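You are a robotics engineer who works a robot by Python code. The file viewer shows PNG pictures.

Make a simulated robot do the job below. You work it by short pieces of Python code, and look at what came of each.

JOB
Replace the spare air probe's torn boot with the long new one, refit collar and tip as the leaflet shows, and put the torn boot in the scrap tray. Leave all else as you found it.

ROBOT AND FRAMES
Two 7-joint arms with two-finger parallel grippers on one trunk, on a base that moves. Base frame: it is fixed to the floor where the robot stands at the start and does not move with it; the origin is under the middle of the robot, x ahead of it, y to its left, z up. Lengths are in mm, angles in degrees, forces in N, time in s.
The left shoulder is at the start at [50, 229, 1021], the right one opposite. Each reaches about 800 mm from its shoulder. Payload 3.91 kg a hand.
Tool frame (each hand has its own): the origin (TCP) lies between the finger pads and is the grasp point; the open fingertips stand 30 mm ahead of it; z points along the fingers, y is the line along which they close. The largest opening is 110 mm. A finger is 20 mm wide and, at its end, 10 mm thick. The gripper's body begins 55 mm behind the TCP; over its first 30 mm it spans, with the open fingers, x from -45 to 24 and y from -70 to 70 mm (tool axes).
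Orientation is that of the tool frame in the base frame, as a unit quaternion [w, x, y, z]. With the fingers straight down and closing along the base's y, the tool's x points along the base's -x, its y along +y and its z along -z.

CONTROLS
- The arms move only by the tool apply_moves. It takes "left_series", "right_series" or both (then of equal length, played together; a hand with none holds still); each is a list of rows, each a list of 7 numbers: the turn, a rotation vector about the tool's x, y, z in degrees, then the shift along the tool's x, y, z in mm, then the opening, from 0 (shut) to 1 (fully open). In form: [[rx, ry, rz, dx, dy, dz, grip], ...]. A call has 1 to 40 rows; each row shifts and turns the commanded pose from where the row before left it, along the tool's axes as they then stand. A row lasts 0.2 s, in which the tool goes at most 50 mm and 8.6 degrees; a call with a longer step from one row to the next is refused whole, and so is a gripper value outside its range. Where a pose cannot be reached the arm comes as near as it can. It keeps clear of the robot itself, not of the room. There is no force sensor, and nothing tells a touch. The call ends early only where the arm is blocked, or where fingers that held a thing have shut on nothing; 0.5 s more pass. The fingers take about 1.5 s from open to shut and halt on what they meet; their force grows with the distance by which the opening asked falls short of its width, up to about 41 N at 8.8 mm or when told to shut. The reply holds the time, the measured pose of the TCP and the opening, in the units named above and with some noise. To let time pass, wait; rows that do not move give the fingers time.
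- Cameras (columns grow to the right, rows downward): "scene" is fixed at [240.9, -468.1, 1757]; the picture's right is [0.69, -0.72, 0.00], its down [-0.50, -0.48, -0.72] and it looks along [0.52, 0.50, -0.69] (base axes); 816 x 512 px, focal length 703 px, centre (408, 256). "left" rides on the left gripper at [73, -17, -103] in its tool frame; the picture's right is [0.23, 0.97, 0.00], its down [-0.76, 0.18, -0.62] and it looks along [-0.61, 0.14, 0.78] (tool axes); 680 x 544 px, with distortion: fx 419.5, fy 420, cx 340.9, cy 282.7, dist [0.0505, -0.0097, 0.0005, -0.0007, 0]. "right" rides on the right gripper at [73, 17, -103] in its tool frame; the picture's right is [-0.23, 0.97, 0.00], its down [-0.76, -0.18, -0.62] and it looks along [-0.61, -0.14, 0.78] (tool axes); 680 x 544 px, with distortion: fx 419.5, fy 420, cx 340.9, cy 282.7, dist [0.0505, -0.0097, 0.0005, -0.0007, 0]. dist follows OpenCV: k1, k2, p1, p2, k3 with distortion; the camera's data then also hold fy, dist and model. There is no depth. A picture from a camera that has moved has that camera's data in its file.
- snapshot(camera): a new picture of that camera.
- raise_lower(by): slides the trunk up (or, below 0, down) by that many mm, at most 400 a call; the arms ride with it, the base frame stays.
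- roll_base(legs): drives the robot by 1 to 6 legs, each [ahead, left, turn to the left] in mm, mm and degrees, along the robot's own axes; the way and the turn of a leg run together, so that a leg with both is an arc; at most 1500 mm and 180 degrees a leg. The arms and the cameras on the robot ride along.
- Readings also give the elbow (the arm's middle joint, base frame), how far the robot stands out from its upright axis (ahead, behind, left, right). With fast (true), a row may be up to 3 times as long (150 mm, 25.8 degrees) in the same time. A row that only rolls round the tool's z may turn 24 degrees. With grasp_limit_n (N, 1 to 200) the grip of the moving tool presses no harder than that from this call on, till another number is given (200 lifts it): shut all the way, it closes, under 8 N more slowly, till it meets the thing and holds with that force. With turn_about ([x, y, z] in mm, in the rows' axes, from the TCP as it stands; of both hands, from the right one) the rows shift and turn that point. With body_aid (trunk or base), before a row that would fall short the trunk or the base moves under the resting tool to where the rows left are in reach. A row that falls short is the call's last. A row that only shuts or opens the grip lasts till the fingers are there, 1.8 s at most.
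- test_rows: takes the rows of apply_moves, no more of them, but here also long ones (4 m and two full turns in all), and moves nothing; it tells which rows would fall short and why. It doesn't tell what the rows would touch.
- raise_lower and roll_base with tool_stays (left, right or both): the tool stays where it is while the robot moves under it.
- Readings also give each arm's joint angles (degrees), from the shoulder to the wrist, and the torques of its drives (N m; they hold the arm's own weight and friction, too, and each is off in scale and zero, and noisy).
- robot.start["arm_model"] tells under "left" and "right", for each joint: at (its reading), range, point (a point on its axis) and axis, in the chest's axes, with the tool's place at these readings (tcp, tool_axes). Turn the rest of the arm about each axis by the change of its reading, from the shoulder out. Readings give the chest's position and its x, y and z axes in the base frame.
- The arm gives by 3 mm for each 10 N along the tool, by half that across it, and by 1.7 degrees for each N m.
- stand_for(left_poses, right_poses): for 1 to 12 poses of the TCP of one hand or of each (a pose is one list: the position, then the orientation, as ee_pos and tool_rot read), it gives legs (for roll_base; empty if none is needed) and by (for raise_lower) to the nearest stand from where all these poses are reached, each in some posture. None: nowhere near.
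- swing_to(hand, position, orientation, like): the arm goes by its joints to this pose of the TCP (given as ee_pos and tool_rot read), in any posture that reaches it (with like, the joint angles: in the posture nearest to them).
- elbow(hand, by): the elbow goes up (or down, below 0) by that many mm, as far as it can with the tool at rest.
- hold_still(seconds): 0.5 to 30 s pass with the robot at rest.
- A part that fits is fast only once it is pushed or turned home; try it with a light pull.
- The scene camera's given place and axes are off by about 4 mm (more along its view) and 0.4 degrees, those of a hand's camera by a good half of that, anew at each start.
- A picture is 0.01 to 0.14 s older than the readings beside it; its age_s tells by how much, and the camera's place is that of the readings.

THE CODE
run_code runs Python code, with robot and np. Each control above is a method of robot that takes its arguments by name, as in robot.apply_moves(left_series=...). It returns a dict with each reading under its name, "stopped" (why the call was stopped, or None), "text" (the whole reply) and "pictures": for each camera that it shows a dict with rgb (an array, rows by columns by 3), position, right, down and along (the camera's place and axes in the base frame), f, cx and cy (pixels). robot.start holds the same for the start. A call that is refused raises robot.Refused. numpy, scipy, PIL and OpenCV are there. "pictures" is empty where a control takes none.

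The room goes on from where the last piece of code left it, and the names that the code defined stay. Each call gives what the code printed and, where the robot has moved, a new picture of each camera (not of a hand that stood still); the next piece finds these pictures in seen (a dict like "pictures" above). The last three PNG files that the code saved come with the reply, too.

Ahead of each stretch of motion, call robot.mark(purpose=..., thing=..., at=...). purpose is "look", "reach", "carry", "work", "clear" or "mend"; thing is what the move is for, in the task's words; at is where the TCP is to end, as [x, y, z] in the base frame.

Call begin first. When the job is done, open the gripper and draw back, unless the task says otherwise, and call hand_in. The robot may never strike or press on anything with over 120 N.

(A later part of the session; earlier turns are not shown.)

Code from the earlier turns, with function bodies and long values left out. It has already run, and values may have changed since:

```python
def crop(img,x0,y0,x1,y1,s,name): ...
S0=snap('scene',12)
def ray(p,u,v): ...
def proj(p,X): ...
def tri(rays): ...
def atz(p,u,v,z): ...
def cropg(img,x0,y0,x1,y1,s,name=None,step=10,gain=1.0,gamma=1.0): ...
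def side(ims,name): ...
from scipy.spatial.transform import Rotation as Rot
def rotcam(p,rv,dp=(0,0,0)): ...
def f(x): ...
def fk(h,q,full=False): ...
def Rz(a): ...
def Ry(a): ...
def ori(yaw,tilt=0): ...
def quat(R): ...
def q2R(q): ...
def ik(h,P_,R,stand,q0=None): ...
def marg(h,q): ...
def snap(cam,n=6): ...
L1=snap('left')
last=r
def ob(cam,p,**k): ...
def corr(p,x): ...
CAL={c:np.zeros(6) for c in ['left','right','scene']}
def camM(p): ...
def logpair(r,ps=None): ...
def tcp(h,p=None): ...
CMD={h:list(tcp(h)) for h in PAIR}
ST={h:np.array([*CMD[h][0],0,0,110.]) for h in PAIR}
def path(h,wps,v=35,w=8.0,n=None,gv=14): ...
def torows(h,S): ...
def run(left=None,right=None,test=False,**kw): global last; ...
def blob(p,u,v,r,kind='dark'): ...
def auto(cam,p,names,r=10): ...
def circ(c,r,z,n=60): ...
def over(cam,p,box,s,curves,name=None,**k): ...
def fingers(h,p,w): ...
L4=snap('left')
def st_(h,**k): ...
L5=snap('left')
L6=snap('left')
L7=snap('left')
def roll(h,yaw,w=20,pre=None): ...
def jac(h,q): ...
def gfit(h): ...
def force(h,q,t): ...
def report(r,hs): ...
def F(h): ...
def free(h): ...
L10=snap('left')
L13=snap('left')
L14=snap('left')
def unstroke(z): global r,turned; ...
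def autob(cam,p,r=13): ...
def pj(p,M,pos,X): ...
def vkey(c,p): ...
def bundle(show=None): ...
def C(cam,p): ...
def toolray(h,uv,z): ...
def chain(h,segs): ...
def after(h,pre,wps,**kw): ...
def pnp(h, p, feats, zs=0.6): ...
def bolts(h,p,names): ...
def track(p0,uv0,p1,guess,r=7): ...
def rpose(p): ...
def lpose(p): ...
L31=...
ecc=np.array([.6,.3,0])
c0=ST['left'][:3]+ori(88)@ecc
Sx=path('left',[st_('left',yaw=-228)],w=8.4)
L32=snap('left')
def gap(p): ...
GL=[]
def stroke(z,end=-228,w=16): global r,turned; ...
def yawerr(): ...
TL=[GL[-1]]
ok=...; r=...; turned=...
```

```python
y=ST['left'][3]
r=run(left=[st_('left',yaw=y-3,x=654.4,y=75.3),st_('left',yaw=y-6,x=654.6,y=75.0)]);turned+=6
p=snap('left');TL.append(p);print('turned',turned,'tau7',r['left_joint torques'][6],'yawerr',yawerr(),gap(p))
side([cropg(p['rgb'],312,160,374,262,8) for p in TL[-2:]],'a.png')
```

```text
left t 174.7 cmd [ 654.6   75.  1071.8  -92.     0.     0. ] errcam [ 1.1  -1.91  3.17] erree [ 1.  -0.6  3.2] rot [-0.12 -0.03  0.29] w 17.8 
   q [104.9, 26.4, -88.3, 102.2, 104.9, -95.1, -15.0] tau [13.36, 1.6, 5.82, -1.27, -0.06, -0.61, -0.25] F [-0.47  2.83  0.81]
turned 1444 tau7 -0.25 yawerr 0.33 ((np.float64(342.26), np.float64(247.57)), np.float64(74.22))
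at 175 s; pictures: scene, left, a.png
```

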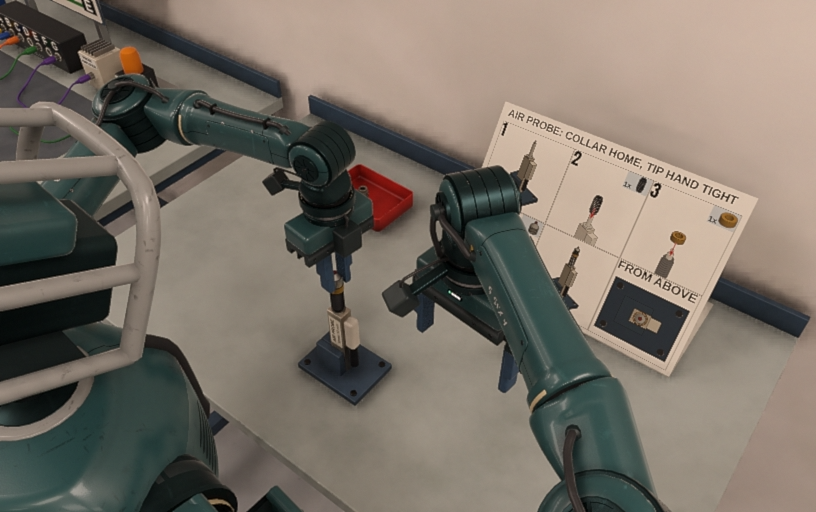

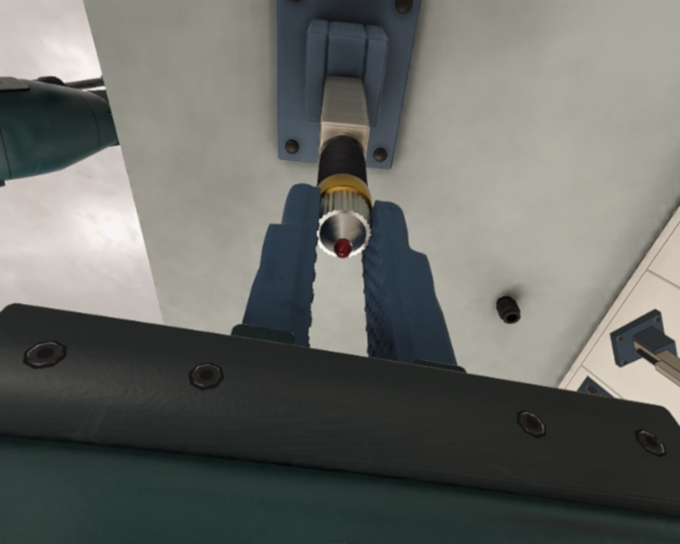

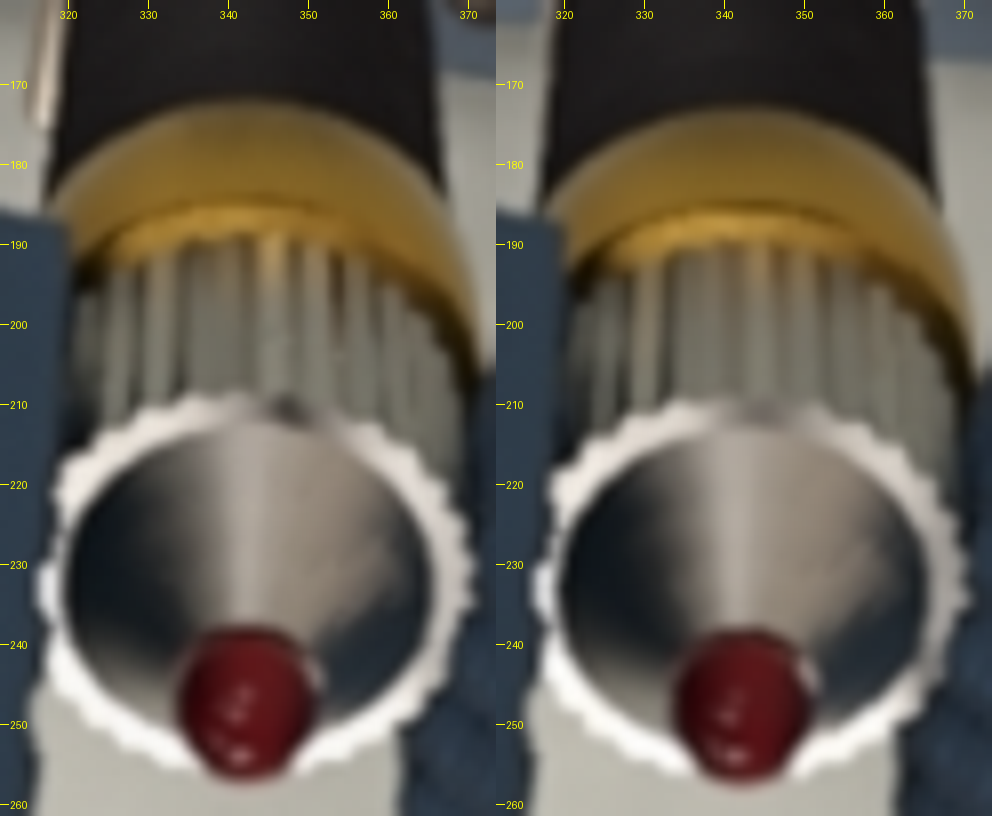

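```python
from scipy.ndimage import map_coordinates as mc
def knurl(p):
    # angular phase of the knurl on the near side, in the tool frame
    b=blob(p,342,247,16,'red');c=toolray('left',b,10);t,R=tcp('left',L1);q=corr(L1,CAL['left'])
    th=np.radians(np.arange(-60,35,.5));g=0
    for z in np.arange(23,30,1.):
        X=np.c_[c[0]+9.3*np.cos(th),c[1]+9.3*np.sin(th),np.full(len(th),z)];uv=proj(q,t+X@R.T)
        g=g+mc(p['rgb'].mean(2),[uv[:,1],uv[:,0]],order=1)
    g=(g-np.polyval(np.polyfit(th,g,4),th))*np.hanning(len(th))
    sp={n:(g*np.exp(-1j*n*th)).sum() for n in range(20,44)};n=max(sp,key=lambda k:abs(sp[k]))
    return n,round(float(np.degrees(np.angle(sp[30]))/30),1)
y=ST['left'][3]
r=run(left=[st_('left',yaw=y-4,y=74.7),st_('left',yaw=y-8,y=74.5)]);turned+=8
p=snap('left');TL.append(p);print('turned',turned,'tau7',r['left_joint torques'][6],'yawerr',yawerr(),gap(p))
print([knurl(p) for p in TL],[knurl(p) for p in (L4,L5,L6,L7)])
side([cropg(p['rgb'],312,160,374,262,7) for p in TL[-3:]],'a.png')
```

```text
left t 175.7 cmd [ 654.6   74.5 1071.8 -100.     0.     0. ] errcam [ 0.66 -0.39  3.91] erree [ 0.  -0.7  4. ] rot [-0.23 -0.    0.58] w 17.8 
   q [104.2, 26.4, -87.4, 102.3, 104.4, -95.7, -22.6] tau [13.57, -1.13, 5.93, -0.56, 0.38, 0.17, -0.27] F [-1.77 -1.39 -0.1 ]
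turned 1452 tau7 -0.27 yawerr 0.67 ((np.float64(341.61), np.float64(249.31)), np.float64(74.61))
[(28, -0.1), (26, -0.2), (26, -0.8), (26, -5.8), (26, -5.3), (25, -2.4), (25, 4.8)] [(28, 4.2), (28, 4.0), (26, -2.5), (26, 4.2)]
at 176 s; pictures: scene, left, a.png
```

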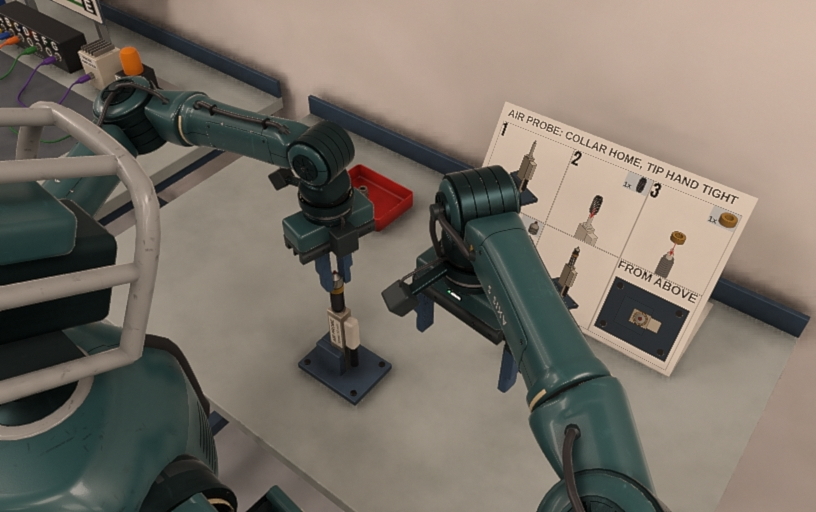

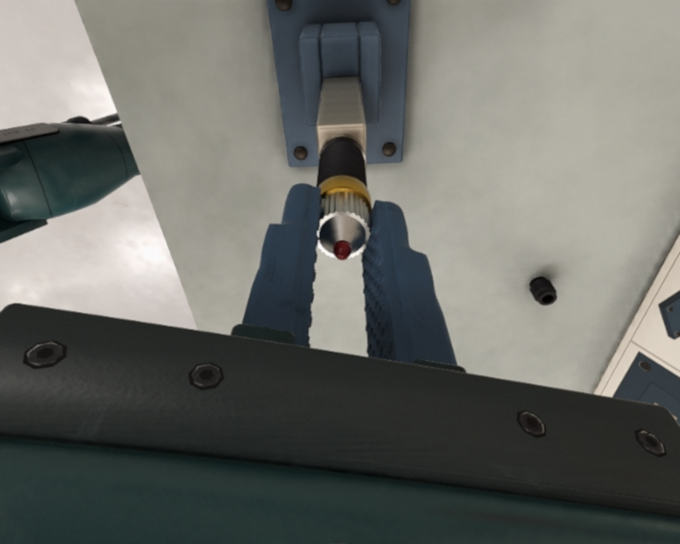

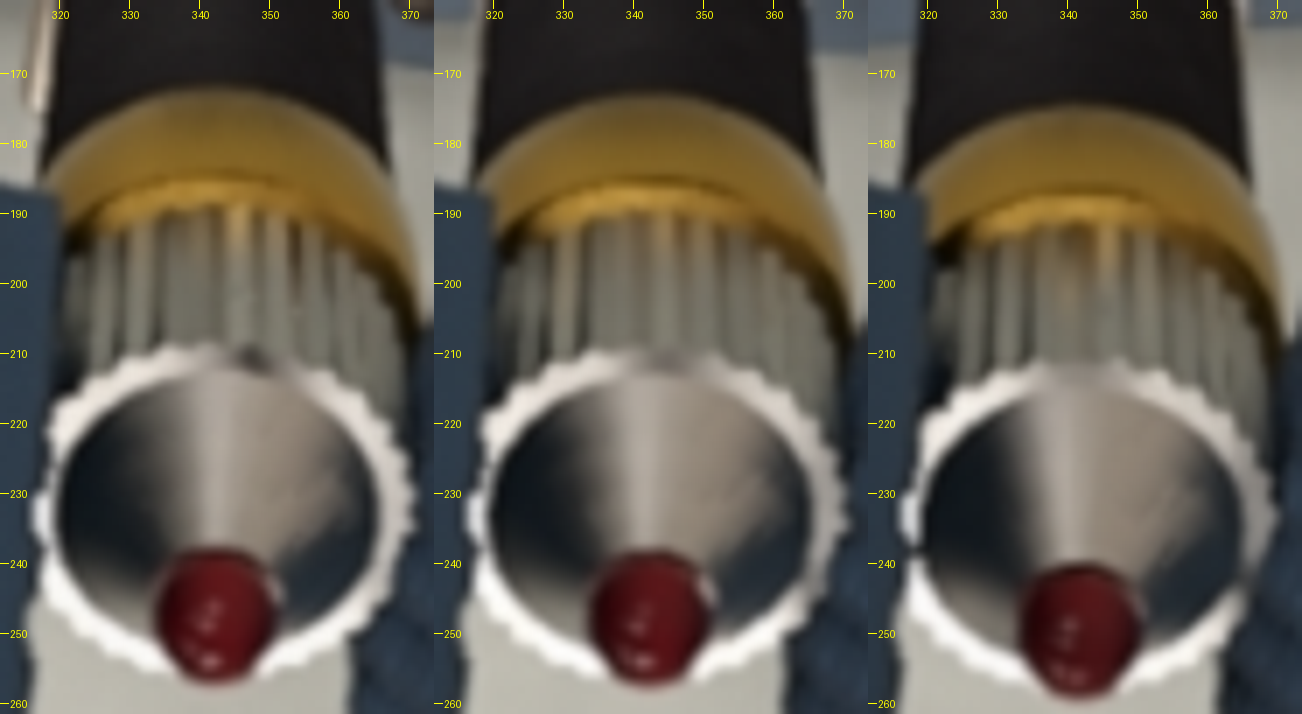

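```python
r=run(left=[st_('left',z=1073),st_('left',z=1074)]);p=snap('left',3);print(gap(p))
assert F('left')[2]>3.5
robot.mark(purpose="clear",thing="probe tip",at=[590,230,1190])
pre=[st_('left',z=1072.5),st_('left',z=1072.5,w=38),st_('left',z=1080,w=42),st_('left',z=1096,w=48)]
SL=after('left',pre,[[650,85,1130,-97,0,65],[590,230,1190,-60,0,110]],v=32)
run(left=SL,test=True)
r=run(left=SL)
SF=snap('scene',12)
side([cropg(s['rgb'],315,262,365,332,12,step=5,gamma=.7) for s in (S0,SF)],'b.png')
print(blob(S0,334,272,4,'red'),blob(SF,334,272,4,'red'))
side([cropg(s['rgb'],290,90,800,420,2,step=50) for s in (SF,)],'c.png')
```

```text
left t 176.8 cmd [ 654.6   74.5 1074.  -100.     0.     0. ] errcam [ 1.42 -0.38  0.65] erree [ 0.  -0.7  1.8] rot [-0.11  0.09  0.48] w 17.8 
   q [104.2, 26.4, -87.4, 102.3, 104.5, -95.8, -22.8] tau [16.7, -0.45, 8.43, -1.47, 0.33, 0.01, -0.12] F [-1.61 -0.57  8.6 ]
((np.float64(341.61), np.float64(249.29)), np.float64(74.59))
13 rows: every row is in reach
left t 180.8 cmd [ 590.  230. 1190.  -60.    0.  110.] errcam [ 0.02 -0.29  3.44] erree [-0.6 -1.2  2.3] rot [-0.14  0.01  0.09] w 108.0 
   q [125.0, 53.2, -87.8, 112.2, 122.2, -108.9, 5.0] tau [9.27, -2.08, 4.58, -2.79, -0.03, 0.04, 0.02] F [ 0.24 -0.02 -0.82]
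(np.float64(334.33), np.float64(271.91)) (np.float64(334.26), np.float64(271.88))
at 181 s; pictures: scene, left, b.png, c.png
```

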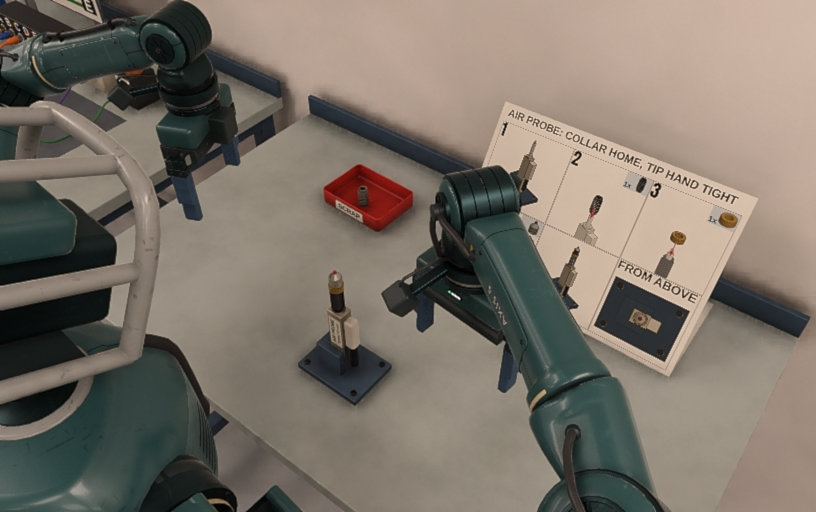

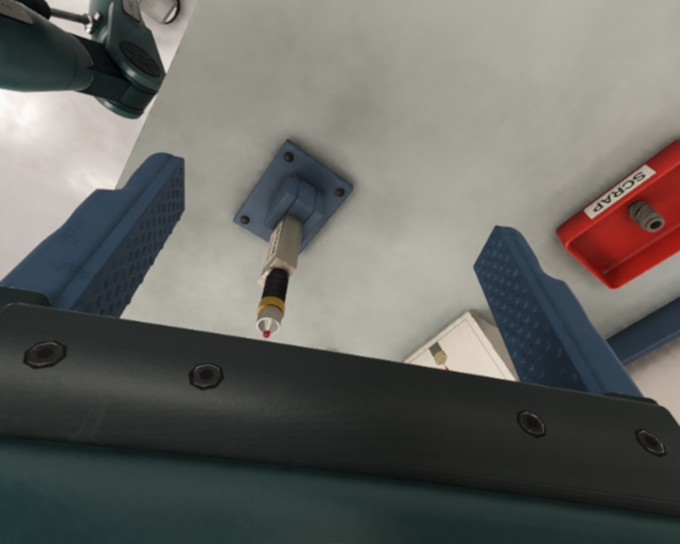

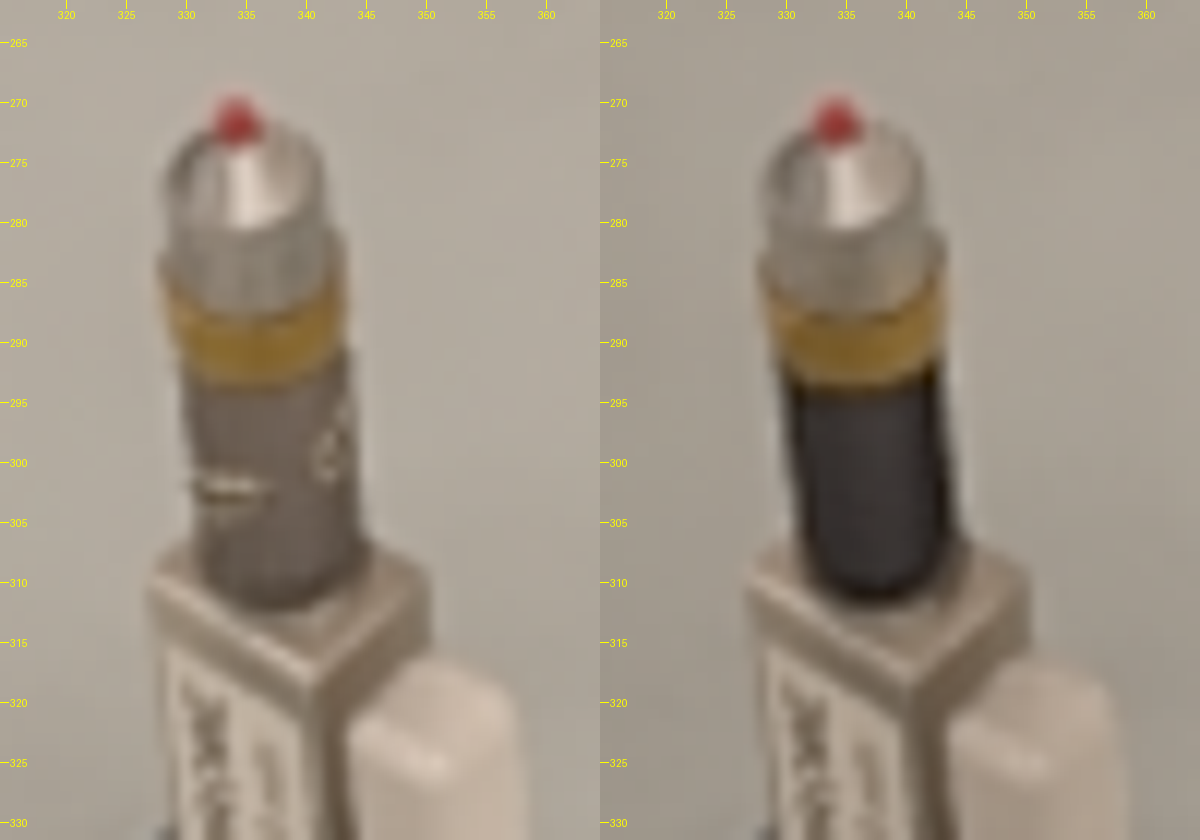

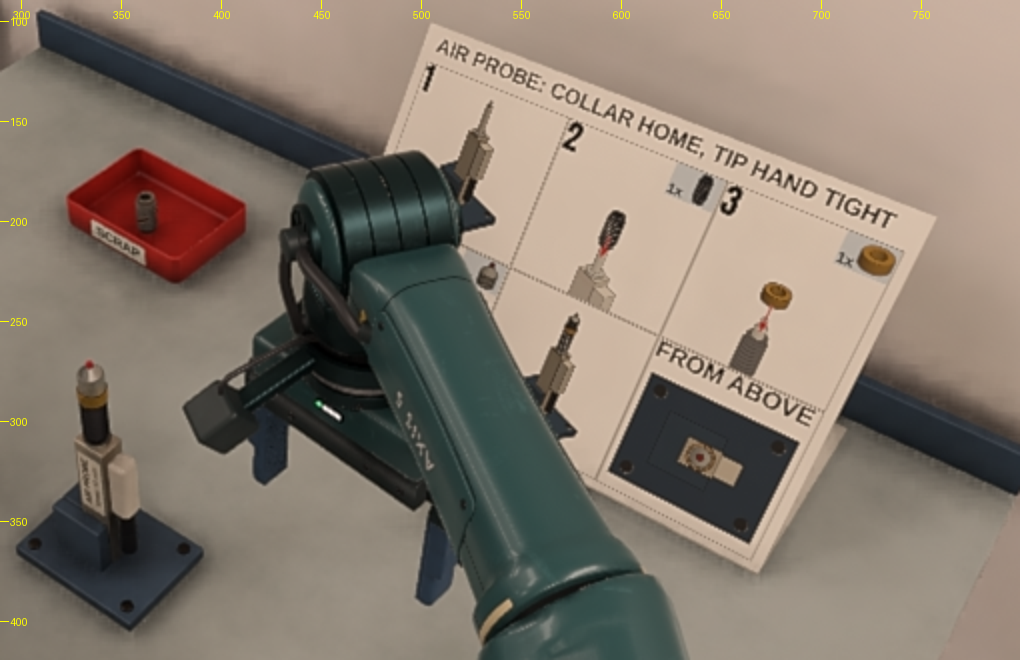

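Request:
hand_in()

```text
Handed in.
```

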